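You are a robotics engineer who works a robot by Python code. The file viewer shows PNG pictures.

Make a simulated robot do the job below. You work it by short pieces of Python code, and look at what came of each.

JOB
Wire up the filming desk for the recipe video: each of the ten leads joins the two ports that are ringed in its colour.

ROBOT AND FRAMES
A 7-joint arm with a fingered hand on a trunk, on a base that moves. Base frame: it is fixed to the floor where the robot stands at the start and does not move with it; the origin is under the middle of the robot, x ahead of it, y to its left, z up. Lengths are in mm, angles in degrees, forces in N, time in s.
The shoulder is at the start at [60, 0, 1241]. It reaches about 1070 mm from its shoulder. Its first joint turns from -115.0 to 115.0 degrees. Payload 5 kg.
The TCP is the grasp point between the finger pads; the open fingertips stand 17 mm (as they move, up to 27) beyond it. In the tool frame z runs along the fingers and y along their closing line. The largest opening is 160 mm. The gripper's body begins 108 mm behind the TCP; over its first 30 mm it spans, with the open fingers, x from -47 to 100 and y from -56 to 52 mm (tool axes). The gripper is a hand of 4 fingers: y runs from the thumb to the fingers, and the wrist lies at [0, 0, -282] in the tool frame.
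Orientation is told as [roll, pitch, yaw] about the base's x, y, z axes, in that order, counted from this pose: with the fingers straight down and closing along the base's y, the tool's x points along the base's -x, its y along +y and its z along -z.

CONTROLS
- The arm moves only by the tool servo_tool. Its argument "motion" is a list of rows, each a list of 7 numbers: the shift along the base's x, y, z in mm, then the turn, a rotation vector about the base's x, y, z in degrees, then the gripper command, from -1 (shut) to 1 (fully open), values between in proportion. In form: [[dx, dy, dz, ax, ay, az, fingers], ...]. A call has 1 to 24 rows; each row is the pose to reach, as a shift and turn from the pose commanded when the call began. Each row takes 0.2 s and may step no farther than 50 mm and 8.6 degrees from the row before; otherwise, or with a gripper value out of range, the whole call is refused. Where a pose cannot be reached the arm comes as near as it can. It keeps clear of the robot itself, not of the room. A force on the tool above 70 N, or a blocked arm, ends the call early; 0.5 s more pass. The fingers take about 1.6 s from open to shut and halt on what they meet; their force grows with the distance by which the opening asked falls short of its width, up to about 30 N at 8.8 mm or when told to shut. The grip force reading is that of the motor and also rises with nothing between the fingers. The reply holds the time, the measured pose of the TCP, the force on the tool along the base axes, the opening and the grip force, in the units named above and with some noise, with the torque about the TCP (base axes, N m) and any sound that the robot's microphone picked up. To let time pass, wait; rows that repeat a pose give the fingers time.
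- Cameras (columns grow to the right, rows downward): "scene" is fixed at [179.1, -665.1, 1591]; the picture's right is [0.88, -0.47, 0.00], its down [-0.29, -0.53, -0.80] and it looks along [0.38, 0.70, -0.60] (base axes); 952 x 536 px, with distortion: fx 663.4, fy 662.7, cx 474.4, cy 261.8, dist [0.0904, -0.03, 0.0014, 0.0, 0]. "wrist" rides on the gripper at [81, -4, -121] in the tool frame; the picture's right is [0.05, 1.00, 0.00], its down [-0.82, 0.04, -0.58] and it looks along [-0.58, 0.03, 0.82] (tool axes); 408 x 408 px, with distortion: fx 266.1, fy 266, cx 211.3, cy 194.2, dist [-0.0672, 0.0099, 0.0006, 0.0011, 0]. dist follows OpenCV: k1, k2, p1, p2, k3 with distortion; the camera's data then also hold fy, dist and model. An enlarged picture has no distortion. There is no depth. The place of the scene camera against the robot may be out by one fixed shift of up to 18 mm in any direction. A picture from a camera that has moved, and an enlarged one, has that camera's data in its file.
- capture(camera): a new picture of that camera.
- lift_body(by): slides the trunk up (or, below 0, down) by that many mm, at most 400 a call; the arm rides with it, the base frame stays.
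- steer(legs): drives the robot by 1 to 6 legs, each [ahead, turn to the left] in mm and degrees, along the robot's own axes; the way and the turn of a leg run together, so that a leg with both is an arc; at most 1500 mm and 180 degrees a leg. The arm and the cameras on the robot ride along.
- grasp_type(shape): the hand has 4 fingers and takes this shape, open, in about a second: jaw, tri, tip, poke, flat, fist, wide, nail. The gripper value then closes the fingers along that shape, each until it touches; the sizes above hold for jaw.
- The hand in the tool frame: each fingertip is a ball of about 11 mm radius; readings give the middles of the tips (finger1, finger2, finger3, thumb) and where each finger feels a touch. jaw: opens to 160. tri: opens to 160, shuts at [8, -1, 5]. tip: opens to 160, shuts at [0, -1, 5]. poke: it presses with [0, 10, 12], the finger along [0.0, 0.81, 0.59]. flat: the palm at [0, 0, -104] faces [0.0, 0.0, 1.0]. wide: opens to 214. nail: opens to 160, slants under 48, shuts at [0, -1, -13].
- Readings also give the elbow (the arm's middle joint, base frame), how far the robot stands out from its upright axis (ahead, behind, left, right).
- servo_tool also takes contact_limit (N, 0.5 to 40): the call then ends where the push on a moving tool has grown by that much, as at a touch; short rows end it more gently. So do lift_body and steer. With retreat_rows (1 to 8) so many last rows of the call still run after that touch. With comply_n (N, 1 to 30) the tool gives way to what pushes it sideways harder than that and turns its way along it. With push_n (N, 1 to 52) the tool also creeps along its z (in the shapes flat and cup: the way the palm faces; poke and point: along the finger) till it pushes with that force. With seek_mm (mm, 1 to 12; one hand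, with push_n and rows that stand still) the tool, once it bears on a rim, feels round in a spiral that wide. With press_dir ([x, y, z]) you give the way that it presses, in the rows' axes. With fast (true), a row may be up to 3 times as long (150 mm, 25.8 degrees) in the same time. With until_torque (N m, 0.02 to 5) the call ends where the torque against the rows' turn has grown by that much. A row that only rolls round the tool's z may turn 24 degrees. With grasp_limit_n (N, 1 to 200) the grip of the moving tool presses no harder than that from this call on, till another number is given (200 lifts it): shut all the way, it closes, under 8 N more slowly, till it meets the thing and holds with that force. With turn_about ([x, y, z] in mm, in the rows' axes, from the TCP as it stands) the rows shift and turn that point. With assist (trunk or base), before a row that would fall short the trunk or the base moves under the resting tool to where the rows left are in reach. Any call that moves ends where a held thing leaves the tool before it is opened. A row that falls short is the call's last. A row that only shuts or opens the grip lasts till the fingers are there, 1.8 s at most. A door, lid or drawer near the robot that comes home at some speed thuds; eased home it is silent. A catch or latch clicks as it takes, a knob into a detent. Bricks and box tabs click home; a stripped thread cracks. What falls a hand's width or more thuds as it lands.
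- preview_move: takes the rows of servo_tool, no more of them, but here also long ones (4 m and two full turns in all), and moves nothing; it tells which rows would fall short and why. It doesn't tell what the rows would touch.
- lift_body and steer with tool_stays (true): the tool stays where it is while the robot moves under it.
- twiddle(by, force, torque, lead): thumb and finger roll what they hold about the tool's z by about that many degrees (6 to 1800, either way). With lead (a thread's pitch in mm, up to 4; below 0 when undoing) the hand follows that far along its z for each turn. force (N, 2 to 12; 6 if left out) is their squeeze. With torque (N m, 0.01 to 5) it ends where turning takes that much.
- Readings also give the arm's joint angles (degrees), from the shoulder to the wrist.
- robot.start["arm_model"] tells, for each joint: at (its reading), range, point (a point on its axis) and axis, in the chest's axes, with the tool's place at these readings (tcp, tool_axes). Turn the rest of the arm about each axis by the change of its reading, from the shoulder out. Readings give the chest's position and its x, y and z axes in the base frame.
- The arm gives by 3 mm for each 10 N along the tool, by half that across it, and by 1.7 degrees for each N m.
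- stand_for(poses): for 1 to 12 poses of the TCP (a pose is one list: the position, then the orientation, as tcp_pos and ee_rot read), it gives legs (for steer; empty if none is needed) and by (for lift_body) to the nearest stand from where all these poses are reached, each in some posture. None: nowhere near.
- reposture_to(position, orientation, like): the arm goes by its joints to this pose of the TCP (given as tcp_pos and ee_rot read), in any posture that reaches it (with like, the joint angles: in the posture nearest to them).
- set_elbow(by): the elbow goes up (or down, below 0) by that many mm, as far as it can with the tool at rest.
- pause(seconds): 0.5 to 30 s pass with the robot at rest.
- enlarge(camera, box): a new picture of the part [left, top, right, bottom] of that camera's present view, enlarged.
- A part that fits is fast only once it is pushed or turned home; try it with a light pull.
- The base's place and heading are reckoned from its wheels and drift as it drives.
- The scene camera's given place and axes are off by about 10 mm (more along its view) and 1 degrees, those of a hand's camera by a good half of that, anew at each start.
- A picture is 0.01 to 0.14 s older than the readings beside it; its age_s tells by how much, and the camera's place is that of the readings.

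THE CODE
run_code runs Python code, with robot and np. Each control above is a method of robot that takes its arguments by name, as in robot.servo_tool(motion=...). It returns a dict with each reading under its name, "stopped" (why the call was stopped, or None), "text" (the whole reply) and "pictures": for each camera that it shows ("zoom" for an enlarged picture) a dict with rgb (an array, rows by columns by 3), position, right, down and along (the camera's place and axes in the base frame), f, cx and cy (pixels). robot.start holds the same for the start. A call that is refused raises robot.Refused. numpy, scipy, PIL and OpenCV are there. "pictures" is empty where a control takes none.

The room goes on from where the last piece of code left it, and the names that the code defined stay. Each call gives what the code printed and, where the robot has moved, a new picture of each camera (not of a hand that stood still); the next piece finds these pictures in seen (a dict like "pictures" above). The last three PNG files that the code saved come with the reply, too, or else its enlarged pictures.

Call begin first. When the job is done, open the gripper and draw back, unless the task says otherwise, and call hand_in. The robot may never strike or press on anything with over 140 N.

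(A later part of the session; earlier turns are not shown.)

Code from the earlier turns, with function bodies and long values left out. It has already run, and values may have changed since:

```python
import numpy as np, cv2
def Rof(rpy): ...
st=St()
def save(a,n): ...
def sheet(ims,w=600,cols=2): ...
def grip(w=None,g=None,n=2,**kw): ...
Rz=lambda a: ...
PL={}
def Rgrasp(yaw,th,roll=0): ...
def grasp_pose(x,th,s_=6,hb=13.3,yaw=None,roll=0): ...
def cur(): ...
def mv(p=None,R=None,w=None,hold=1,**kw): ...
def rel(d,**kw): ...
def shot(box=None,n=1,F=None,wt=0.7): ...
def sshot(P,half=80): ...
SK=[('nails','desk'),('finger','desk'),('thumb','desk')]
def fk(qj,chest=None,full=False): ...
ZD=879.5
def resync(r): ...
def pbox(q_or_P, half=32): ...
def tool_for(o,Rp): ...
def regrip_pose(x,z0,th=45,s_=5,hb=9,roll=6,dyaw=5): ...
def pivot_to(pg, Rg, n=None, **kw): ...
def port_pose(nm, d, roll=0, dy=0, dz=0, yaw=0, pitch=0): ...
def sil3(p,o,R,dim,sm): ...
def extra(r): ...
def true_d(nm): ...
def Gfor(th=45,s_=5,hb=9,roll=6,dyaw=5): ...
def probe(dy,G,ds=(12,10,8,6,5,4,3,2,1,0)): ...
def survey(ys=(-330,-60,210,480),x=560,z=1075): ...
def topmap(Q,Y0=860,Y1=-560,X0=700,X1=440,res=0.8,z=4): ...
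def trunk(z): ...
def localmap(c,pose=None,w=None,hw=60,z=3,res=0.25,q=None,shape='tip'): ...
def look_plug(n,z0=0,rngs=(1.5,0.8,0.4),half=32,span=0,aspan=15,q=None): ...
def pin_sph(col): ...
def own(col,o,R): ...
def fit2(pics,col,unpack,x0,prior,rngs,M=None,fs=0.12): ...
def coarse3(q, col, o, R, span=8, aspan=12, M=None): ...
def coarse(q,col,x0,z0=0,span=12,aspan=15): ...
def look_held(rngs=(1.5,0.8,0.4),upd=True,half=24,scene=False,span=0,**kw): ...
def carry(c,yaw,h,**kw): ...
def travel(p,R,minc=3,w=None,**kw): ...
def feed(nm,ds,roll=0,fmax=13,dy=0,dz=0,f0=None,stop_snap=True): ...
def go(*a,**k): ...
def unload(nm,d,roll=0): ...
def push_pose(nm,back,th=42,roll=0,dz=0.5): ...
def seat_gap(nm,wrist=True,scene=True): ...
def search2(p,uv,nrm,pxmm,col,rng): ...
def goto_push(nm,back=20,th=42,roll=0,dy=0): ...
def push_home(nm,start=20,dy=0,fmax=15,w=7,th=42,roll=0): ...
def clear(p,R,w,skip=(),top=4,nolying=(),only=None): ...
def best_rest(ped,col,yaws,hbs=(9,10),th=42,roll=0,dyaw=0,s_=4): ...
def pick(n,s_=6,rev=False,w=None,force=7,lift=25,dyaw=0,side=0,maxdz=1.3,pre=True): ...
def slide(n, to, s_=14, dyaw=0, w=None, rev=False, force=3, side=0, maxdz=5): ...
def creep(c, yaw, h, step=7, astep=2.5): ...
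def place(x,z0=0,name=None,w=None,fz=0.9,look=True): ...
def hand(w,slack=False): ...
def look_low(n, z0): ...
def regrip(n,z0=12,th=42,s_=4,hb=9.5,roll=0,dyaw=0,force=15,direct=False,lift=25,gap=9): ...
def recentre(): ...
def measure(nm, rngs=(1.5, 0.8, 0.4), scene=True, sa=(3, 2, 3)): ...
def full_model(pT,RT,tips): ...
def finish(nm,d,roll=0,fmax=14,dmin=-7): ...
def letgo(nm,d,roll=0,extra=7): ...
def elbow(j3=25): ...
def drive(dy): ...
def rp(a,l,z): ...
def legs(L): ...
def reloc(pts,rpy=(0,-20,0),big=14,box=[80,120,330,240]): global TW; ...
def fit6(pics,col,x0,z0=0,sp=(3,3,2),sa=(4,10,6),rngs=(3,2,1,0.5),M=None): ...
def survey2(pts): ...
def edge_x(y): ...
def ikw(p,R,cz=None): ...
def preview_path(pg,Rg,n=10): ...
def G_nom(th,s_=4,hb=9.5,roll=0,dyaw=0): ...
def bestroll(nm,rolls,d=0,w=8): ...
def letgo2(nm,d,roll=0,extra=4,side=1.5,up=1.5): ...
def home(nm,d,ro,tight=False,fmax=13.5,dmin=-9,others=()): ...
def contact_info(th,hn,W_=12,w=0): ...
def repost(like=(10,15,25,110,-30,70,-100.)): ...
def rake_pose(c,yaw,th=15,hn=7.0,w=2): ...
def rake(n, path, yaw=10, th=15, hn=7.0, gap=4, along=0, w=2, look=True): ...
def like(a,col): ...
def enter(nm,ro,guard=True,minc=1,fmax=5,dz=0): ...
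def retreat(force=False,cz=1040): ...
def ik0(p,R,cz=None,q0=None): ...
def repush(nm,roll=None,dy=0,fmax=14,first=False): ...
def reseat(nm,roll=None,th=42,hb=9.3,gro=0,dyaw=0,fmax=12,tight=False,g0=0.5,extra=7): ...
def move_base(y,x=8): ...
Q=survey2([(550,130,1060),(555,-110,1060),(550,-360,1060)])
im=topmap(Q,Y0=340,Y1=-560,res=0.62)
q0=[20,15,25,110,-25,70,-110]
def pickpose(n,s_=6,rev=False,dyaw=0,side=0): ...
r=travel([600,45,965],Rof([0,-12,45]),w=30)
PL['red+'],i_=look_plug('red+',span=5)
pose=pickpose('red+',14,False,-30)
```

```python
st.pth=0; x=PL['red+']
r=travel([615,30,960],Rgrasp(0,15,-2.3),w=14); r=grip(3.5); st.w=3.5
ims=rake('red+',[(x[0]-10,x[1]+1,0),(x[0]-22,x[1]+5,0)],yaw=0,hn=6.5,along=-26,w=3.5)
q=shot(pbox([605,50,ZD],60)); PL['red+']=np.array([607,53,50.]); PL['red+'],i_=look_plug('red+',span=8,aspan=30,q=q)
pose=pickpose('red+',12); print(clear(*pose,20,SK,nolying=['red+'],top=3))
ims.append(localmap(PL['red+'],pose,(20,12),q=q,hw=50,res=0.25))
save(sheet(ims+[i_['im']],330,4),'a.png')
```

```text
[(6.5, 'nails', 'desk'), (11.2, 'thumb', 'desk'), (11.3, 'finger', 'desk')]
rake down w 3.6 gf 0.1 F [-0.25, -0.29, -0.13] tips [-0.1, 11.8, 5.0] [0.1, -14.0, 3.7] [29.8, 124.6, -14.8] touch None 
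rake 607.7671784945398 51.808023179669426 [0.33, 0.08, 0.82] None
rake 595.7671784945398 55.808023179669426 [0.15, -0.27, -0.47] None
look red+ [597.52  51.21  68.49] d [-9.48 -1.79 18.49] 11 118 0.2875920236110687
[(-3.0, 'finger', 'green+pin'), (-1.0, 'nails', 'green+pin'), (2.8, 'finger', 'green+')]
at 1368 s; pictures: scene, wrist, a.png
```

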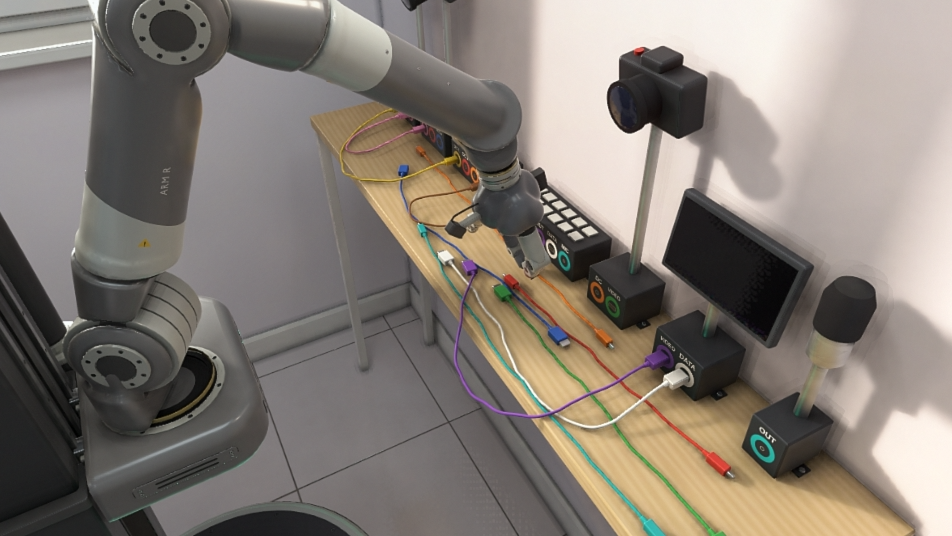

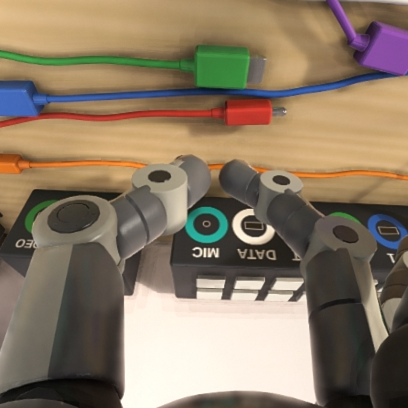

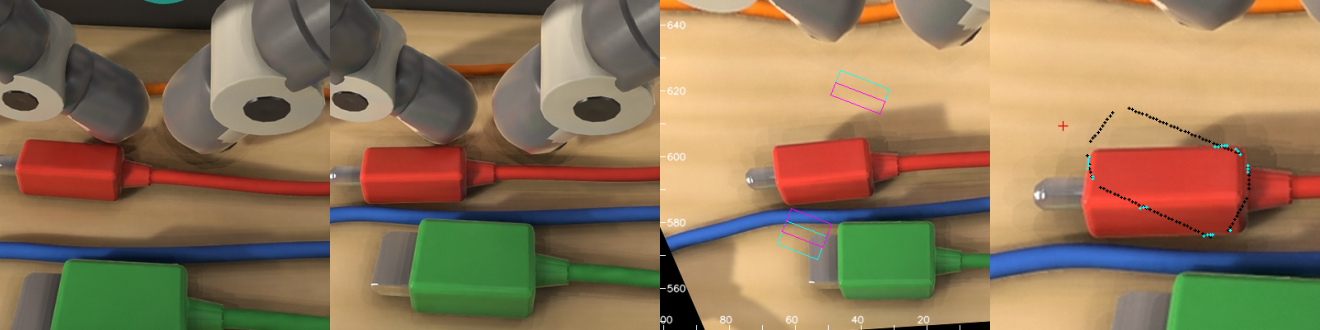

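```python
PL['red+']=np.array([594,51,93.]); PL['red+'],i_=look_plug('red+',span=3,q=q); PL['green+'],_=look_plug('green+',span=3,q=q)
pose=pickpose('red+',19,False,-24); print(clear(*pose,22,SK,nolying=['red+'],top=3))
ims=[localmap(PL['red+'],pose,(22,13),q=q,hw=40,res=0.2)]
r=travel([592,55,945],Rof([0,0,65]),w=22); print(r['joint angles'])
ims.append(slide('red+',[603,95,90],s_=19,dyaw=-24,w=22))
pose=pickpose('red+',8,False,-8); print(clear(*pose,20,SK,nolying=['red+'],top=3))
ims.append(localmap(PL['red+'],pose,(20,12),hw=50,res=0.25))
save(sheet(ims,400,3),'a.png')
```

```text
look red+ [593.28  50.78  95.41] d [-0.72 -0.22  2.41] 119 120 0.9399710893630981
look green+ [566.88  32.22  90.45] d [0.18 1.15 0.68] 143 145 0.9614928364753723
[(-0.9, 'finger', 'green+pin'), (1.9, 'nails', 'green+pin'), (6.9, 'finger', 'green+')]
[29.8, 23.1, 38.3, 101.3, -36.1, 71.7, -159.3]
[(-0.9, 'finger', 'green+pin'), (1.9, 'nails', 'green+pin')]
down 0.2 w 21.3 gf 0.1 F [-0.09, 0.12, 1.35] tips [-0.1, 20.9, 6.0] [-0.1, -23.9, 4.0] [29.8, 124.6, -14.8] touch [None, [0.3, 19.4, 17.9], None, [0.0, -26.9, 19.0]] 
w 8.3 gf 3.0 F [0.36, 0.1, 0.64] tips [-0.2, 13.8, 7.1] [0.3, -17.9, 3.9] [30.1, 114.9, -7.1] touch [None, [-2.2, 5.7, 6.2], None, [2.7, -7.5, 6.9]] 
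w 8.6 gf 3.3 F [-0.01, -0.87, 1.14] tips [-0.1, 13.8, 5.2] [-0.1, -17.1, 4.4] [29.5, 113.1, -4.8] touch [None, [-1.1, 5.1, 7.1], None, [1.5, -6.9, 7.0]] 
look red+ [602.01  93.87  80.82] d [-0.99 -1.13 -9.18] 108 114 0.9251976013183594
[(5.8, 'thumb', 'S'), (7.7, 'finger', 'purple+'), (12.5, 'thumb', 'keys')]
at 1384 s; pictures: scene, wrist, a.png
```

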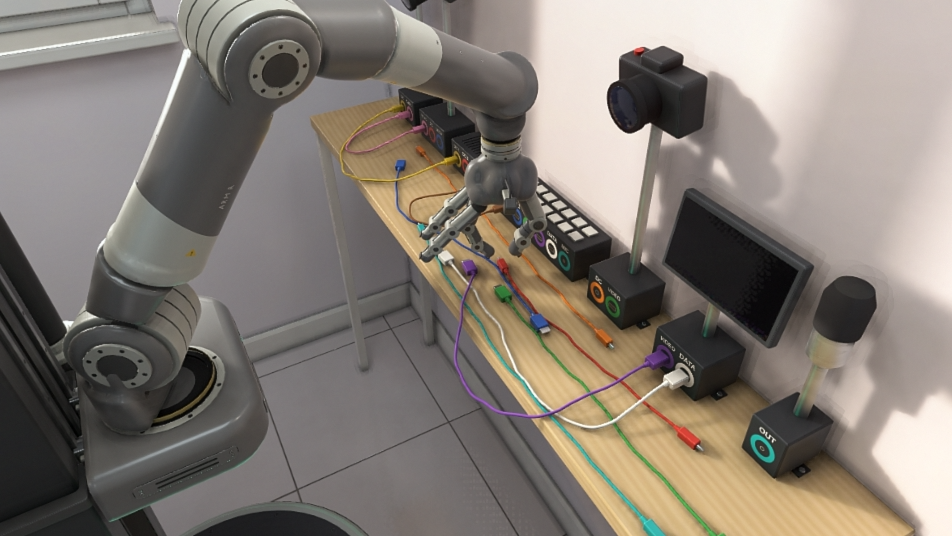

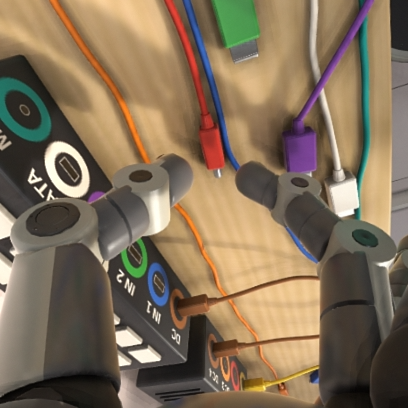

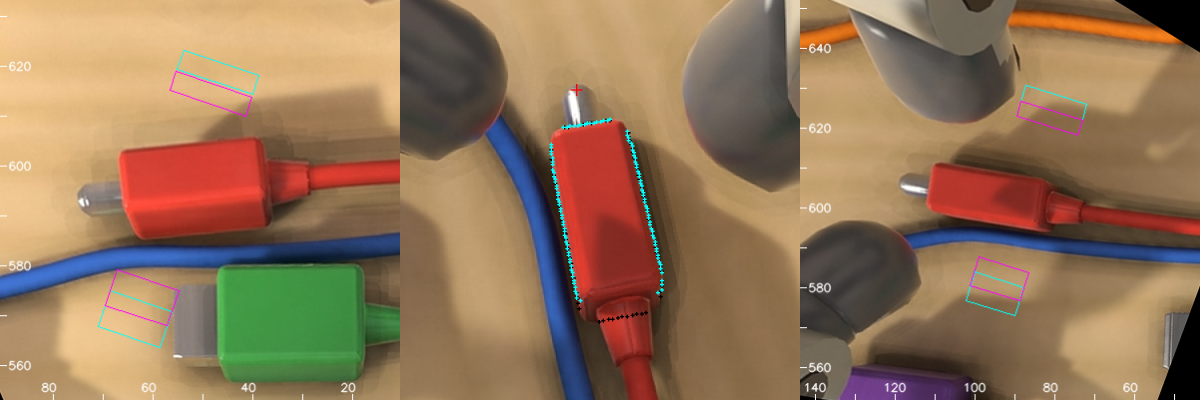

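```python
r=travel([545,140,950],Rof([0,0,65]),w=30); PL['white+'],i2=look_plug('white+',span=4,aspan=8)
ims=pick('red+',s_=6,dyaw=-6,lift=22,force=7)
x=PL['white+']
r=creep([560,150],80,32); r=creep([x[0]-8,x[1]+18],78,30); r=creep([x[0],x[1]],76,27); print(r['joint angles'])
o_=best_rest('white+','red',[76],hbs=(10,),roll=0); print([(round(t[0],1),t[2],t[3],t[4],t[6][1:]) for t in o_[:3]])
c=x[:2]+(Rz(76)@[-1.5,0,0])[:2]
ims+=place([c[0],c[1],76],12,w=16)
save(sheet([i2['im']]+ims,300,5),'a.png')
```

```text
look white+ [526.29 155.31  92.91] d [-0.22 -4.2   0.84] 89 139 0.8275424242019653
[(5.5, 'thumb', 'S'), (8.3, 'finger', 'purple+')]
look red+ [601.68  94.21  80.88] d [-0.33  0.34  0.07] 105 109 0.8921667337417603
down 0.8 w 19.0 gf 0.1 F [0.08, 0.15, 1.33] tips [0.4, 21.3, 7.6] [0.0, -21.2, 4.4] [30.0, 125.3, -15.1] touch [None, None, None, [-0.1, -24.4, 18.3]] 
shut w 4.7 gf 6.7 F [0.66, -0.3, 2.07] tips [-0.5, 12.7, 7.3] [-0.5, -17.4, 3.7] [29.6, 110.5, -4.2] touch [None, [-1.0, 4.5, 6.8], None, [0.8, -9.0, 9.9]] 
lifted w 4.5 6.6 [0.09, 0.27, 0.3]
held d [-0.72  1.01  0.36] [-1.32 -0.6  -8.63] 35 80 sd [0.2 0.8 1.7 2.5 0.5]
creep [560, 150] w 4.5 7.1 [-0.3, 0.1, -0.3]
creep [np.float64(518.2908668697223), np.float64(173.31018974159608)] w 4.5 7.2 [0.3, -1.0, 0.6]
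creep [np.float64(526.2908668697223), np.float64(155.31018974159608)] w 4.5 7.3 [0.0, -0.1, 0.1]
[26.0, 19.2, 45.0, 112.3, -34.0, 64.5, -157.7]
[(2.2, 10, -3, np.float64(-4.0), ('finger', 'white+')), (2.0, 10, -1.5, np.float64(-4.0), ('finger', 'white+')), (1.8, 10, 0, np.float64(-4.0), ('finger', 'white+'))]
held d [-0.33 -1.01  0.36] [ 0.92 -0.9   4.37] 46 67 sd [0.2 0.8 1.2 2.5 0.5]
set down at 0.4 [0.1, -0.55, 1.39]
look red+ [524.42 157.36  91.94] d [-1.51  3.5  15.94] 65 110 0.8780683279037476
at 1406 s; pictures: scene, wrist, a.png
```

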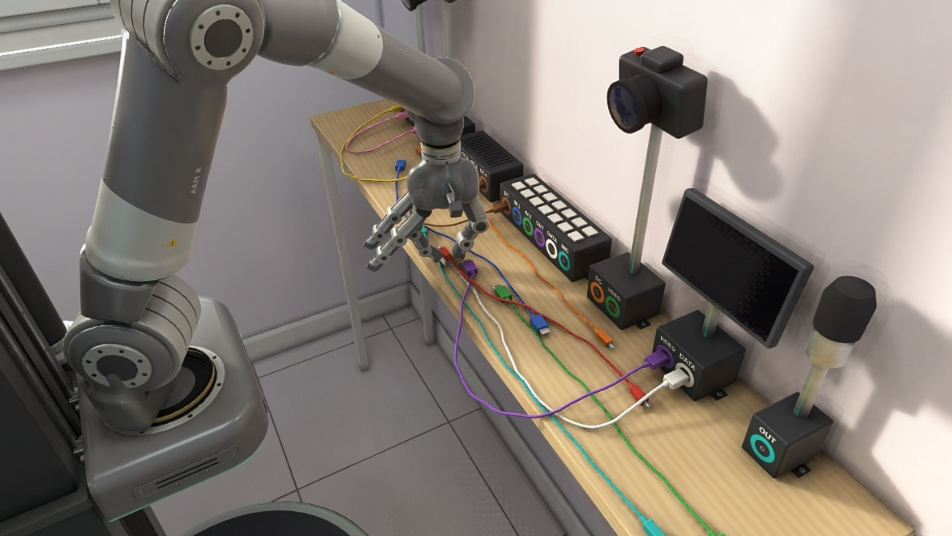

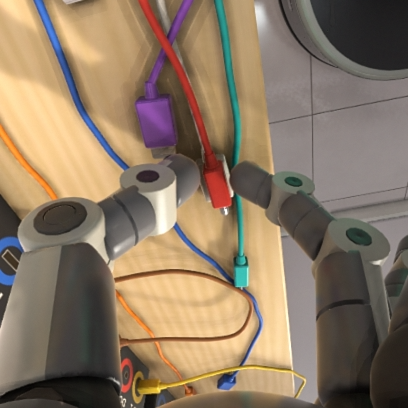

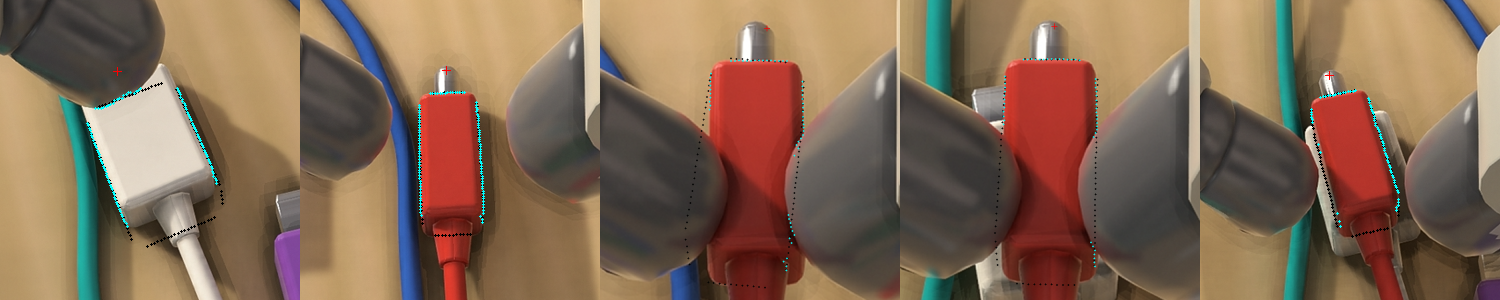

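```python
PL['white+']=np.array([526.4,159.3,92.3])
r=grip(22); st.w=22; r=rel([0,0,22],step=6)
PL['red+'],i_=look_plug('red+',12,span=2,aspan=10)
kw=dict(th=42,s_=4,hb=10,roll=0,dyaw=-3)
pg,Rg=regrip_pose(PL['red+'],12,**kw); print(preview_path(pg+[0,0,25],Rg)); print(clear(pg,Rg,8,SK,nolying=['red+'],top=3),clear(pg,Rg,21,SK,nolying=['red+'],top=3))
for cz in (960,1040,1100):
    q_,e_=ik0(pg,Rg,cz,[60,15,70,120,30,35,-160]); ch=np.array(st.last['chest position']); ch[2]=cz; print(q_,e_,fk(q_,ch,True)[2][[3,5]].round(0).tolist())
save(i_['im'],'a.png')
```

```text
look red+ [523.81 157.3   91.52] d [-0.61 -0.05 -0.43] 83 112 0.9119088649749756
every row is in reach
[(-0.3, 'thumb', 'white+'), (3.7, 'finger', 'white+'), (4.8, 'thumb', 'white+boot')] [(3.1, 'thumb', 'white+'), (3.6, 'thumb', 'purple+pin'), (7.6, 'thumb', 'purple+')]
[73, 60, 94, 114, -42, 67, -168] 0.0 [[207.0, -274.0, 1156.0], [527.0, -44.0, 1117.0]]
[71, 64, 85, 117, -45, 59, -168] 0.0 [[223.0, -283.0, 1207.0], [529.0, -50.0, 1115.0]]
[69, 67, 78, 118, -47, 53, -168] 0.0 [[237.0, -287.0, 1244.0], [529.0, -53.0, 1115.0]]
at 1408 s; pictures: scene, wrist, a.png
```

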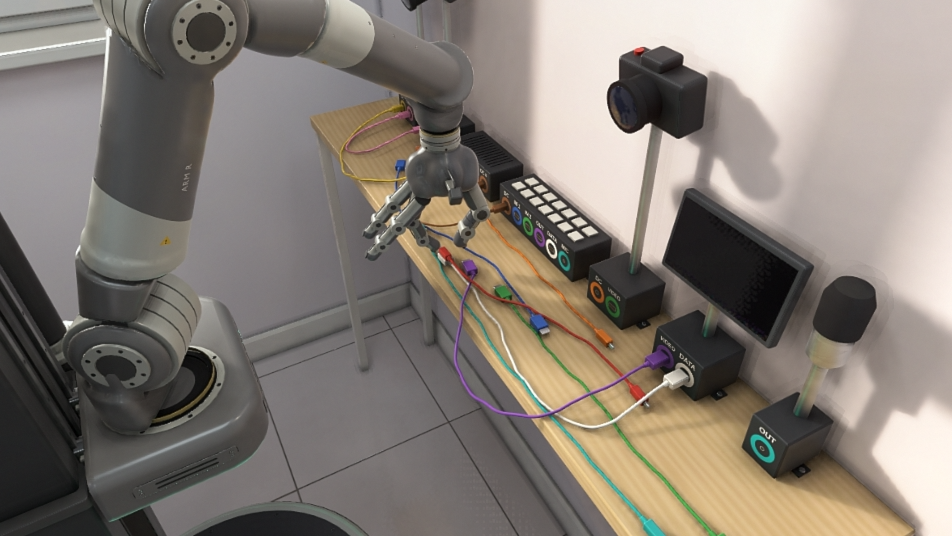

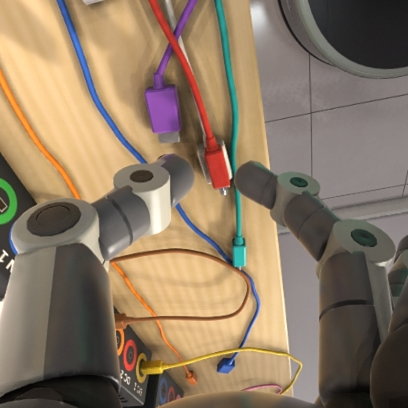

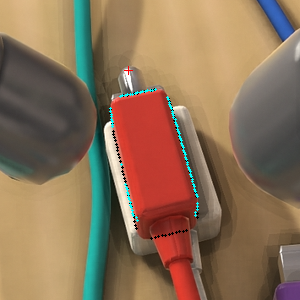

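```python
kw=dict(th=42,s_=4,hb=9.8,roll=-3,dyaw=0)
pg,Rg=regrip_pose(PL['red+'],12,**kw)
r=pivot_to(pg+[0,0,25],Rg); print(r['joint angles'],r['elbow'])
ims=regrip('red+',12,force=14,direct=True,lift=35,**kw)
print(st.last['grip_width'],st.last['finger_force'],st.last['joint angles'])
save(sheet(ims,330,4),'a.png')
```

```text
[72.3, 63.5, 88.5, 117.0, -44.7, 61.7, -172.7] [213.9, -283.9, 1210.2]
[(3.8, 'thumb', 'white+'), (5.0, 'thumb', 'purple+pin'), (7.9, 'finger', 'white+')]
low red+ [ 0.23  0.14 -0.24  0.21 -0.01 -0.01] 30 69
Traceback (most recent call last):
  File "code157", line 4, in <module>
    ims=regrip('red+',12,force=14,direct=True,lift=35,**kw)
  File "code69", line 18, in regrip
    if info['inl']<0.45*info['tot']: save(info['im'],'a.png'); raise RuntimeError('poor fit')
                                                               ^^^^^^^^^^^^^^^^^^^^^^^^^^^^^^
RuntimeError: poor fit
at 1414 s; pictures: scene, wrist, a.png
```

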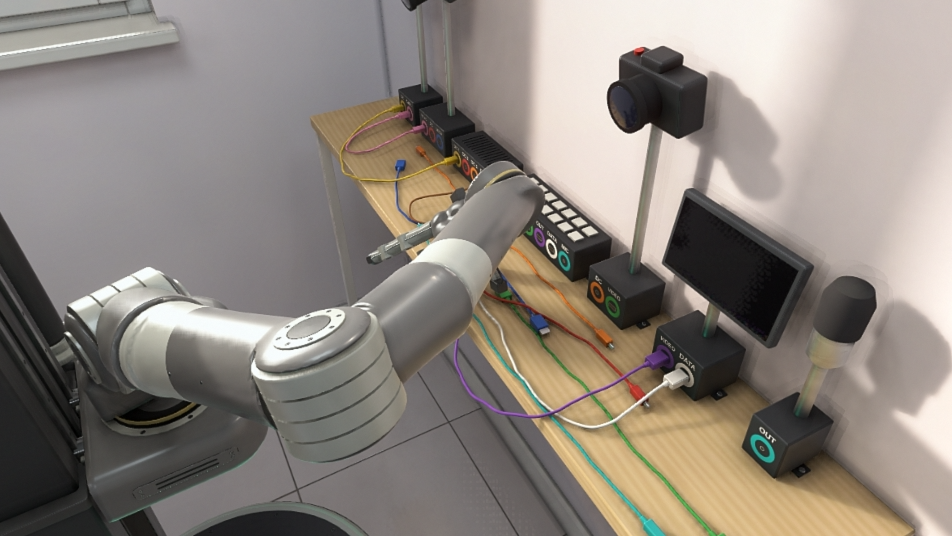

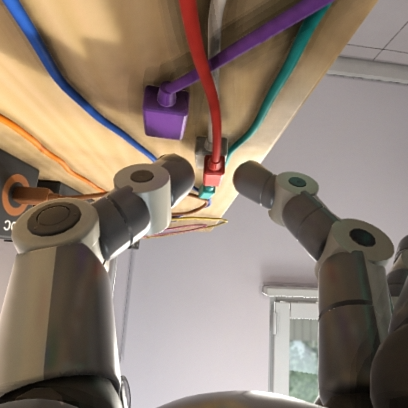

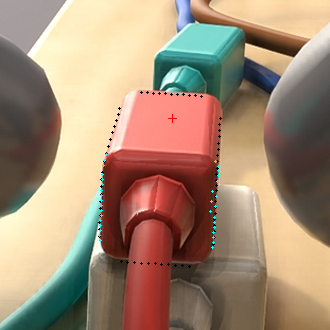

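```python
_like1=like
def sg(x): return 1/(1+np.exp(-np.clip(x,-30,30)))
def like(a,col):
    if col in('red','orange'):
        a=np.asarray(a,float); s=a.sum(-1)+8; rg=(a[...,0]-a[...,1])/s; gb=(a[...,1]-a[...,2])/s; v=sg((a.max(-1)-35)/5)
        if col=='red': return sg((rg-0.14)/0.01)*sg((0.3*rg-gb)/0.01)*sg((gb+0.05)/0.01)*v
        return sg((rg-0.14)/0.01)*sg((gb-0.07)/0.01)*v
    return _like1(a,col)
ims=regrip('red+',12,force=14,direct=True,lift=35,**kw)
print(st.last['grip_width'],st.last['finger_force'],st.last['joint angles'])
save(sheet(ims,330,4),'a.png')
```

```text
[(3.8, 'thumb', 'white+'), (5.0, 'thumb', 'purple+pin'), (7.9, 'finger', 'white+')]
low red+ [ 0.16  0.4   0.13  0.1   0.36 -0.05] 61 71
at plug [-0.5, -0.06, -0.29] None [71.8, 70.6, 89.3, 117.8, -54.2, 63.0, -167.8]
low red+ [ 0.14  0.34  0.02 -0.12  0.25  0.01] 60 70
shut w 8.4 gf 13.9 F [0.5, 0.62, 1.16] tips [0.3, 12.9, 5.9] [-0.2, -15.7, 3.9] [30.3, 95.3, 3.6] touch [None, [0.5, 6.2, 6.6], None, [0.5, -6.8, 3.7]] 
held d [ 0.24 -0.09  0.69] [-0.81 -0.23  0.24] 8 20 sd [0.4 0.5 2.8 1.  3. ]
7.6 14.2 [72.4, 68.7, 92.9, 116.6, -52.5, 66.2, -167.9]
at 1421 s; pictures: scene, wrist, a.png
```

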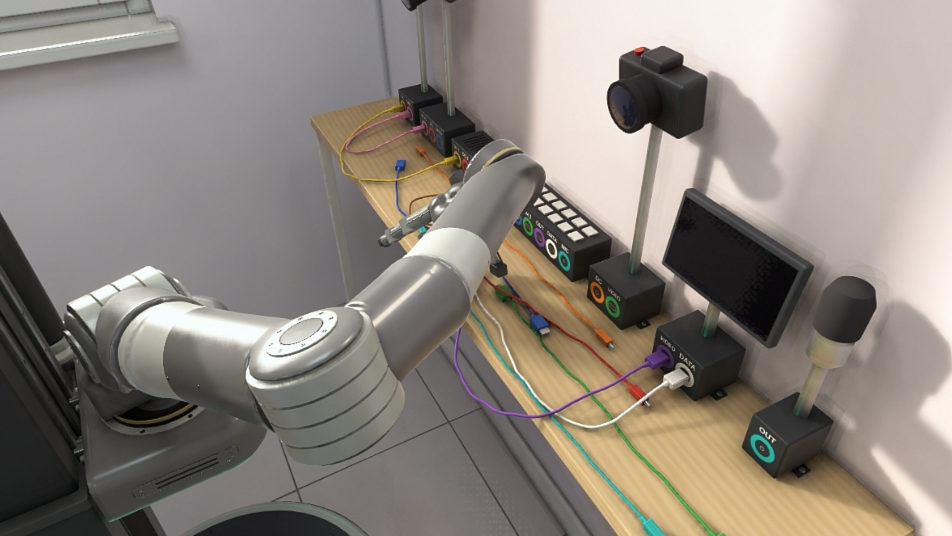

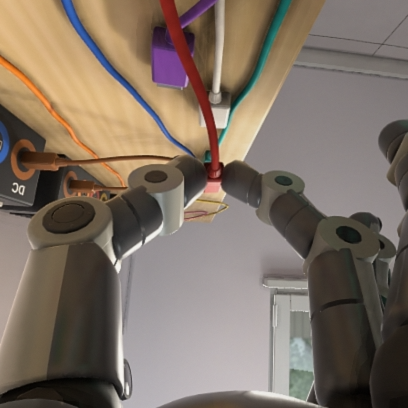

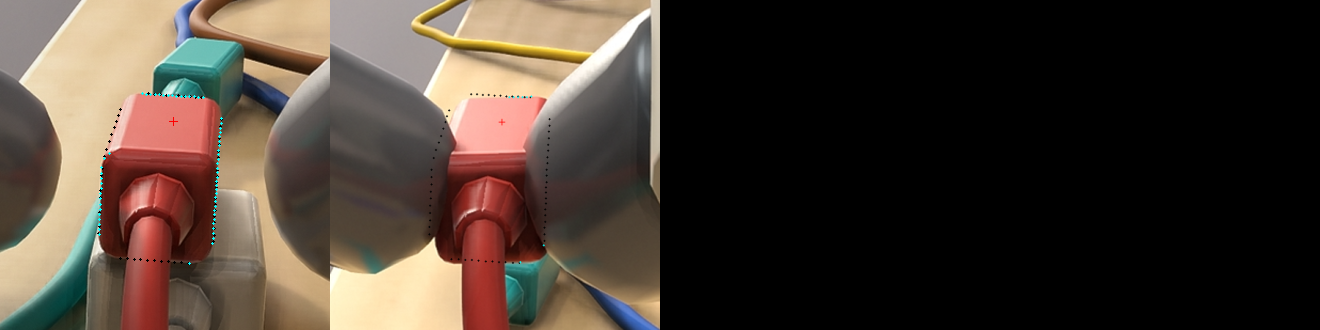

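```python
ims=[]
for c,yw,h in (([560,190],75,110),([600,260],50,140),([615,350],25,140),([615,450],15,130)):
    r=carry(c,yw,h,step=12,astep=3,guard=False); print(r['joint angles'],r['grip_width'],r['finger_force'],r['wrist_force']); ims.append(sshot([600,0,ZD],130)['rgb'])
save(sheet(ims,500,2),'a.png')
```

```text
[72.3, 59.7, 97.5, 117.9, -48.8, 54.2, -144.1] 7.6 14.6 [-0.2, -0.6, 1.0]
[66.8, 35.6, 95.2, 121.3, -44.1, 30.1, -101.7] 7.6 14.2 [0.0, -0.1, 0.5]
[19.7, 10.6, 55.5, 117.1, -52.7, 23.5, -48.1] 8.7 14.0 [-0.3, 0.0, -0.1]
[-9.3, 22.0, 43.2, 104.5, -78.1, 45.8, -23.2] 8.7 14.2 [0.2, -0.5, 0.0]
at 1430 s; pictures: scene, wrist, a.png
```

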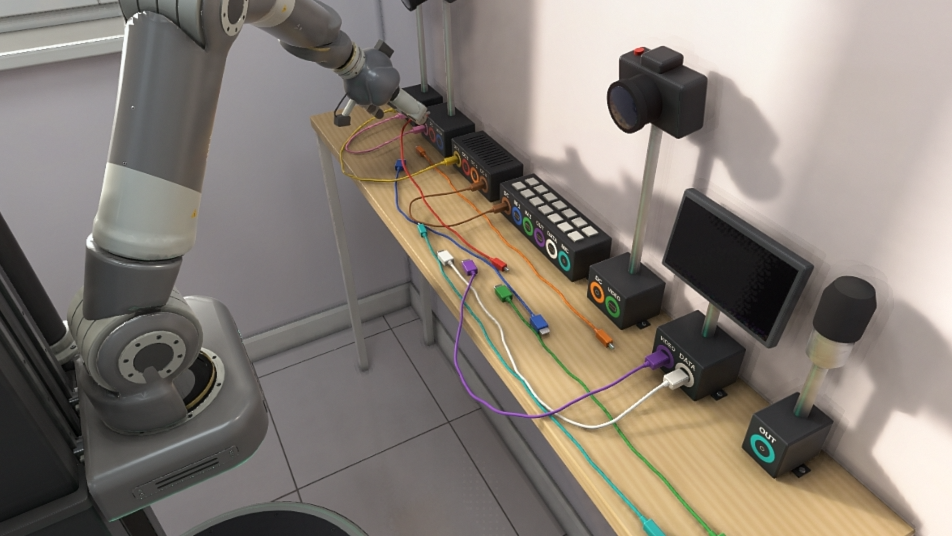

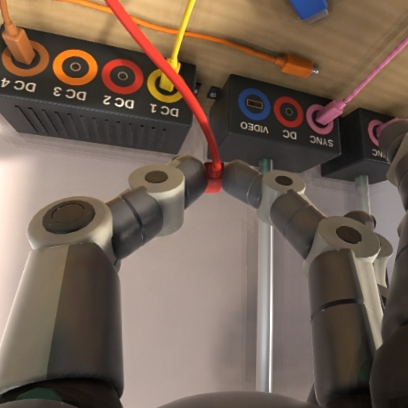

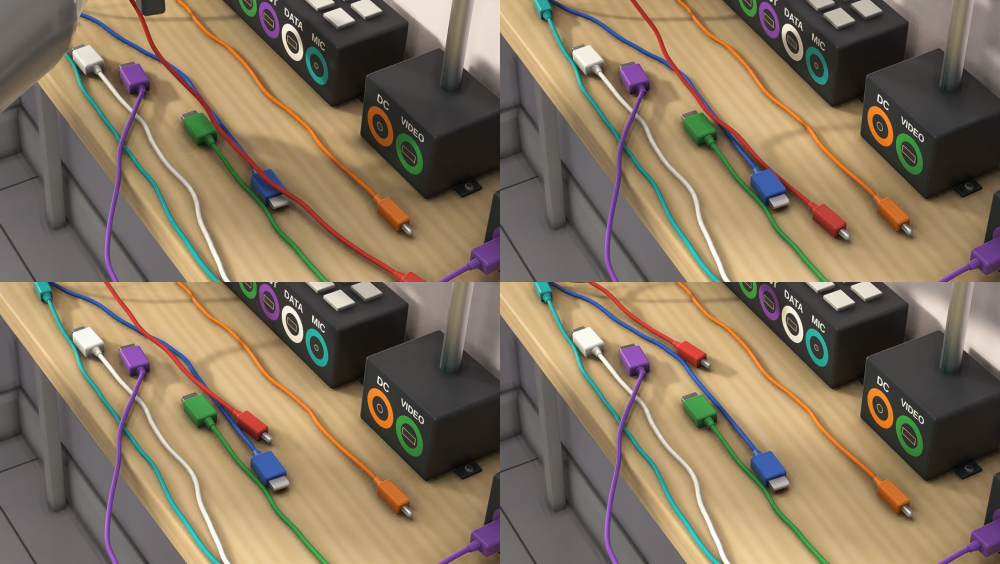

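```python
r=carry([590,410],5,95,step=10,astep=3,guard=False); trunk(950)
r=carry([615,385],0,62,step=10,astep=3,guard=False); print(r['joint angles'])
nm='P_red'; recentre(); ims=measure(nm,rngs=(2,1,0.5))
ro=bestroll(nm,(0,5,8,11,14,17))
save(sheet(ims,400,3),'a.png')
```

```text
[-9.9, 17.4, 40.4, 105.5, -76.6, 55.1, -18.1]
recentre -0.7
fix [-0.42 -0.18 -0.03] [ 0.24 -0.11  0.12] [('P_red', np.float64(0.33)), ('P_orange', np.float64(0.48))]
scene [-0.27 -0.18  0.1 ] 5
measure [-0.64  0.52 -0.08 -4.27 -0.26 -1.21] [(29, 29), (39, 41)] 59 sd [0.1 0.5 0.2 1.5 0.5 1.6]
0 [(-7.7, 'idleFs', 'A'), (-0.8, 'finger', 'plug_P_yellow')]
5 [(-2.9, 'idleFs', 'A'), (1.5, 'finger', 'plug_P_yellow')]
8 [(-1.2, 'idleFs', 'A'), (2.9, 'finger', 'plug_P_yellow')]
11 [(4.0, 'idleFs', 'A'), (4.2, 'finger', 'plug_P_yellow')]
14 [(5.6, 'finger', 'plug_P_yellow'), (8.5, 'nails', 'P')]
17 [(6.8, 'finger', 'plug_P_yellow'), (8.5, 'nails', 'P')]
at 1436 s; pictures: scene, wrist, a.png
```

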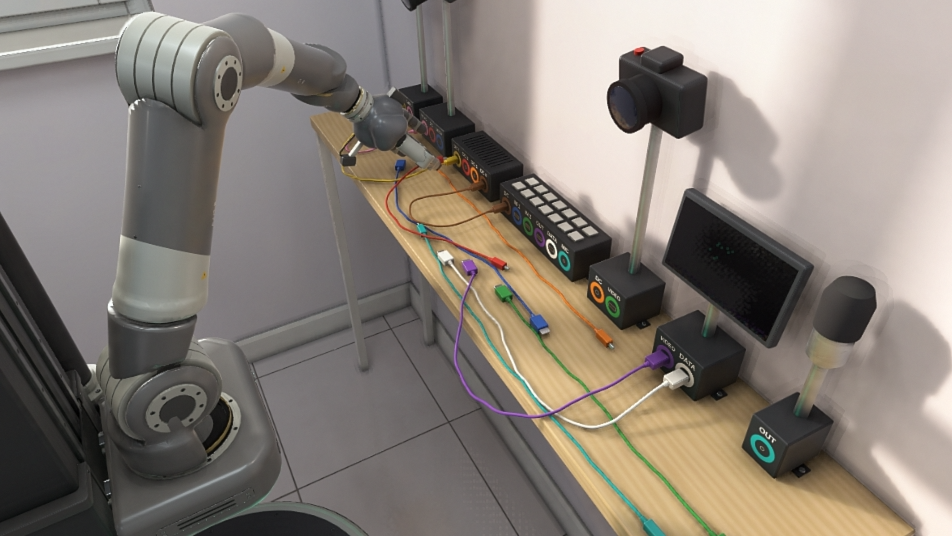

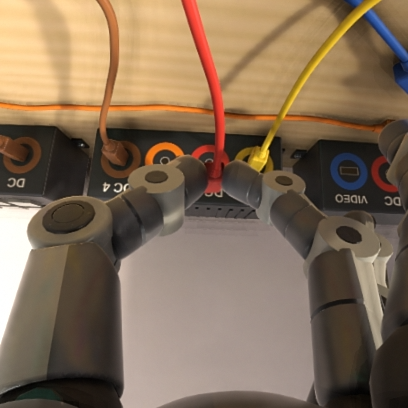

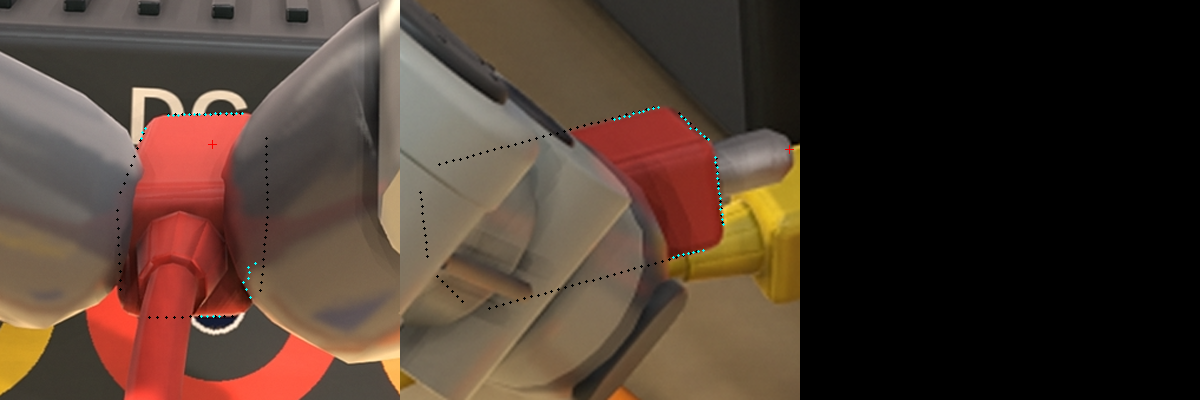

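```python
ro=14
r=travel(*tool_for(*port_pose(nm,26,ro,dz=24)),step=10,guard=False); ims=measure(nm)
d=enter(nm,ro,guard=False)
```

```text
fix [-0.06 -0.56  0.26] [-0.14 -0.18  0.02] [('P_yellow', np.float64(0.57)), ('P_red', np.float64(0.37))]
scene [-0.68 -0.51  0.15] 4
measure [ 0.44  0.57 -0.13 -0.49 -0.04 -1.54] [(24, 28), (56, 56)] 75 sd [0.1 0.3 0.2 1.6 0.5 0.9]
fix [-0.79  0.38  0.03] [ 0.23 -0.22 -0.04] [('P_red', np.float64(0.38))]
scene [-0.71 -0.3   0.06] 4
measure [-0.62 -0.31  0.13 -0.74 -0.06  0.63] [(23, 28), (52, 52)] 72 sd [0.1 0.3 0.2 1.5 0.5 0.8]
[-1.2, 16.7, 37.6, 113.2, -75.8, 23.2, 3.7]
10.0 [-0.1  0.3 -0.2] w 8.8 gf 13.9 idle False False [94.4, 5.0]
8.5 [-1.   0.5  0.1] w 8.8 gf 14.3 idle False False [94.4, 5.0]
7.0 [-2.2 -0.4  0.3] w 9.1 gf 14.3 idle False False [94.4, 5.0]
5.5 [-3.6 -0.2  0.4] w 9.0 gf 14.2 idle False False [94.4, 5.0]
4.0 [-4.3  0.4  0.5] w 9.0 gf 13.8 idle False False [94.4, 5.0]
at 1444 s; pictures: scene, wrist, a.png
```

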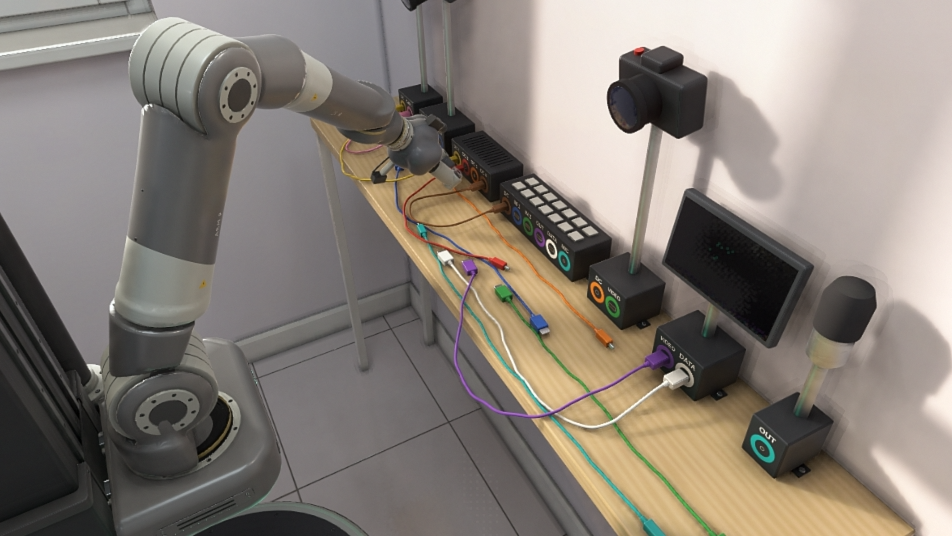

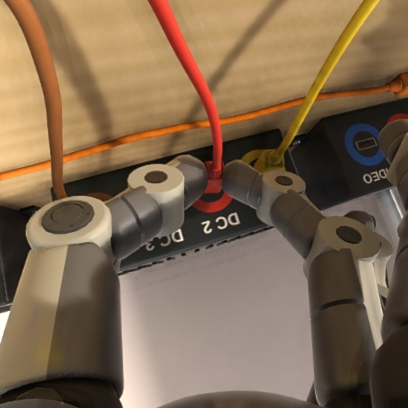

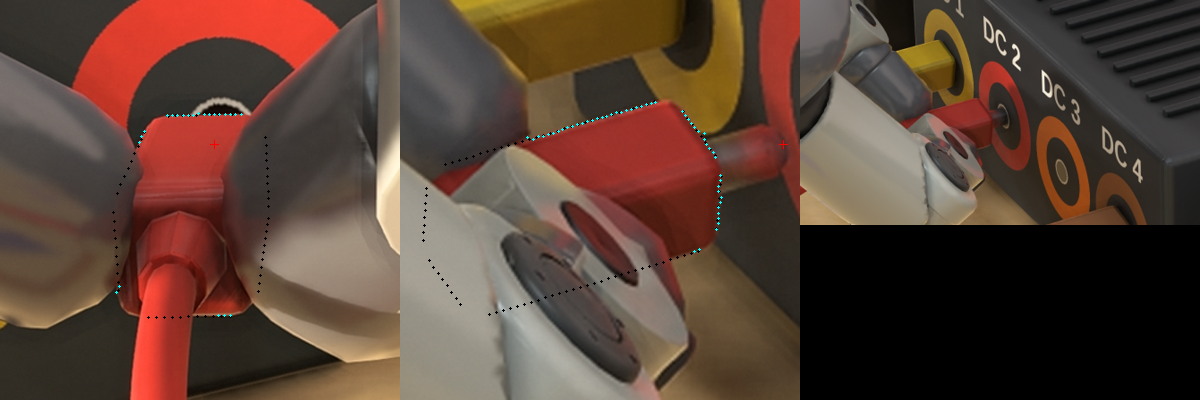

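```python
d=home(nm,4,ro,tight=-0.7,others=('P_yellow','P_brown')); print(st.last['joint angles'])
```

```text
HEARD snap
finish 3:-5/-0/1 2:-6/-0/1 1:-8/-0/0 0:-8/0/0 -1:-10/-0/1 -2:-8/0/1 -3:-8/-0/0 -4:-8/-0/1 -5:-10/-1/0 -6:-11/-1/-1 -7:-13/-0/-1 -8:-16/-1/0 w 10.1 13.9 snap
unloaded at -0.8 [-1.57, 0.54, 0.71]
open [0.04, 0.29, -0.09] None 15.7
gap P_red [-0.03  0.01  0.05 14.12  0.28 -0.19] 165 194
gap P_yellow [ 0.03  0.1   0.15 12.13 -0.11 -0.49] 178 184
gap P_brown [ 0.    0.06  0.07 13.08  0.27  0.03] 148 186
[3.5, 12.6, 42.7, 112.8, -63.7, 25.0, -7.0]
at 1464 s; pictures: scene, wrist, a.png
```

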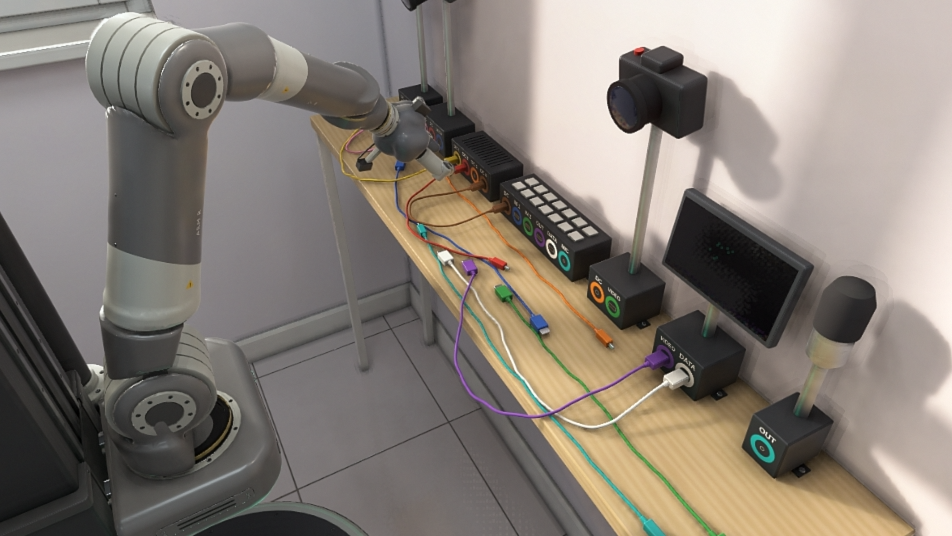

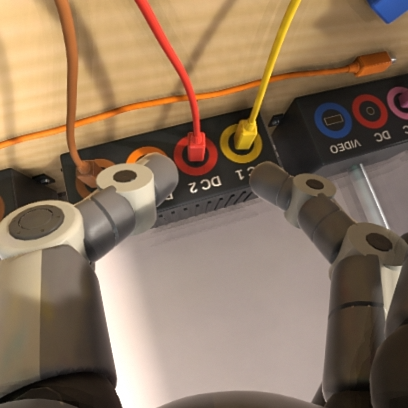

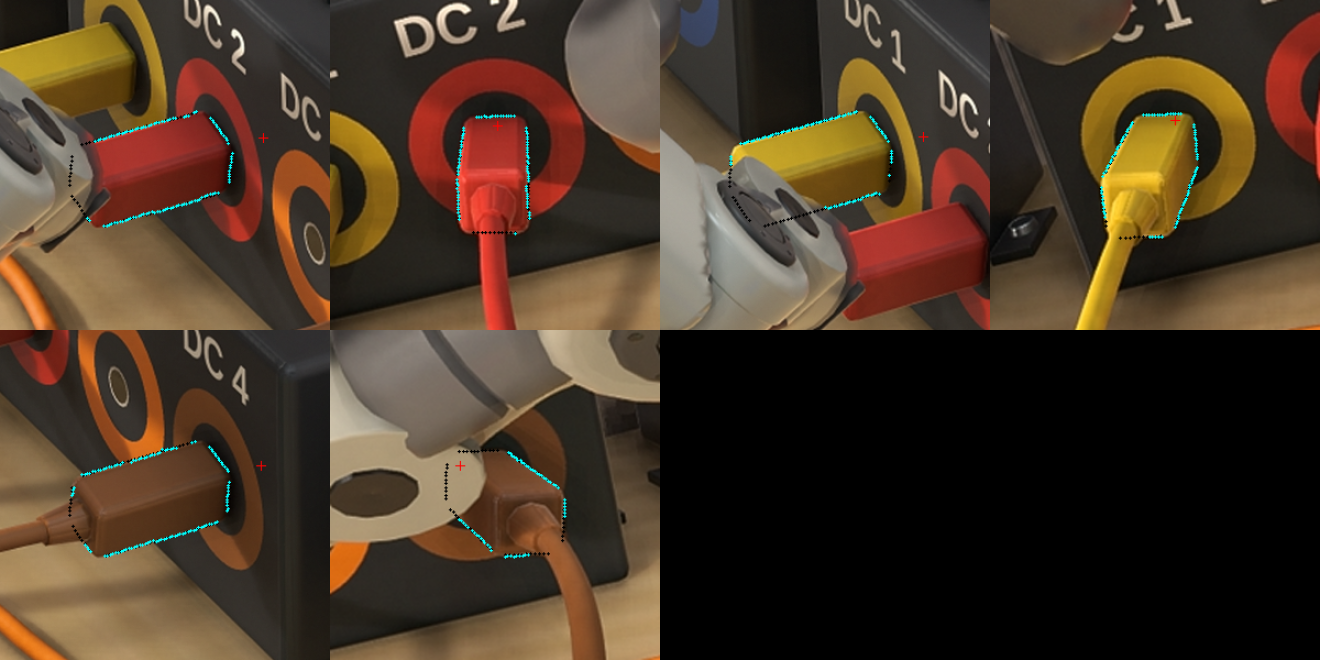

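```python
retreat()
r=travel([575,110,990],Rof([0,-5,0]),w=100); print(r['joint angles'])
q=shot(pbox([575,120,ZD],110),n=2)
PL['red-']=np.array([598,100,-70.]); PL['red-'],i_=look_plug('red-',span=10,aspan=20,q=q)
for n in ('white+','purple+','green+'): PL[n],_=look_plug(n,span=5,q=q)
save(localmap([570,125],q=q,hw=100,res=0.3),'a.png')
```

```text
[37.1, 18.4, 53.1, 104.6, -37.9, 71.1, -86.0]
look red- [598.31 101.91 -67.46] d [0.31 1.91 2.54] 110 119 0.9916388392448425
look white+ [525.13 160.34  91.75] d [-1.27  1.04 -0.55] 149 149 0.9084950685501099
look purple+ [549.47 116.18  82.93] d [-0.64  0.61  0.62] 144 145 0.9893837571144104
look green+ [566.86  29.68  88.54] d [-0.01 -2.54 -1.91] 108 121 0.9707745909690857
at 1470 s; pictures: scene, wrist, a.png
```

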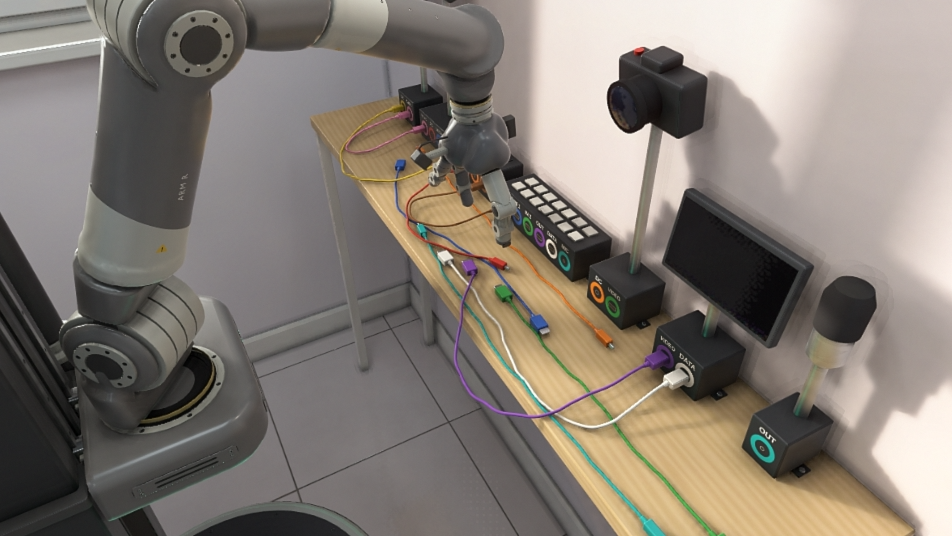

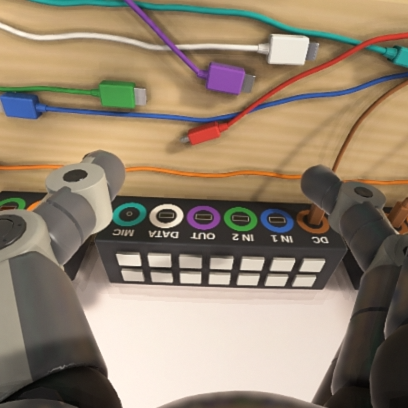

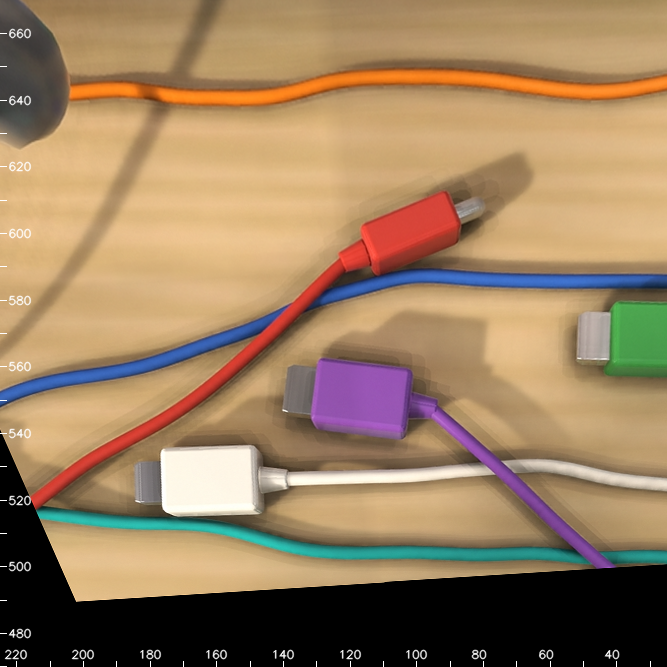

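```python
st.shape='tip'
_hand3=hand
def hand(w,slack=False):
    M=_hand3(w,slack)
    if st.shape=='jaw':
        for k in ('idleF','idleR','idleFs','idleRs'): M.pop(k,None)
        for k,x in (('idleF',-30),('idleR',30)): M[k]=M['finger']+[x,0,0,0]
        N=M['nails']; M['nails']=np.vstack([N,N[:8]+[30,0,0,0],N[:8]-[30,0,0,0]])
    return M
def shape(s):
    p,R=cur(); r=robot.grasp_type(shape=s); resync(r); st.shape=s; st.g=1; st.w=160; st.slack=False; r=mv(p,R); print(s,r['fingertips'])
r=travel([540,110,1030],Rof([0,0,-30]),w=100); shape('jaw')
r=travel([560,105,990],Rof([0,0,-67]),w=22); print(r['joint angles'],r['fingertips'])
pose=pickpose('red-',8); print(clear(*pose,20,SK+[('idleF','desk'),('idleR','desk')],nolying=['red-'],top=4))
save(localmap(PL['red-'],pose,(20,12),q=q,hw=50,res=0.25),'a.png')
```

```text
jaw [[30.3, 91.1, 6.0], [-0.4, 91.3, 5.5], [-30.1, 90.7, 5.5], [-0.4, -93.2, 3.9]]
[29.7, 16.7, 43.2, 103.3, -34.0, 76.3, -25.2] [[30.4, 21.9, 5.3], [-0.5, 23.5, 6.1], [-30.5, 21.6, 6.2], [0.8, -36.2, 4.8]]
[(6.4, 'idleF', 'S'), (7.7, 'thumb', 'purple+'), (11.0, 'nails', 'purple+'), (14.1, 'thumb', 'purple+boot')]
at 1476 s; pictures: scene, wrist, a.png
```

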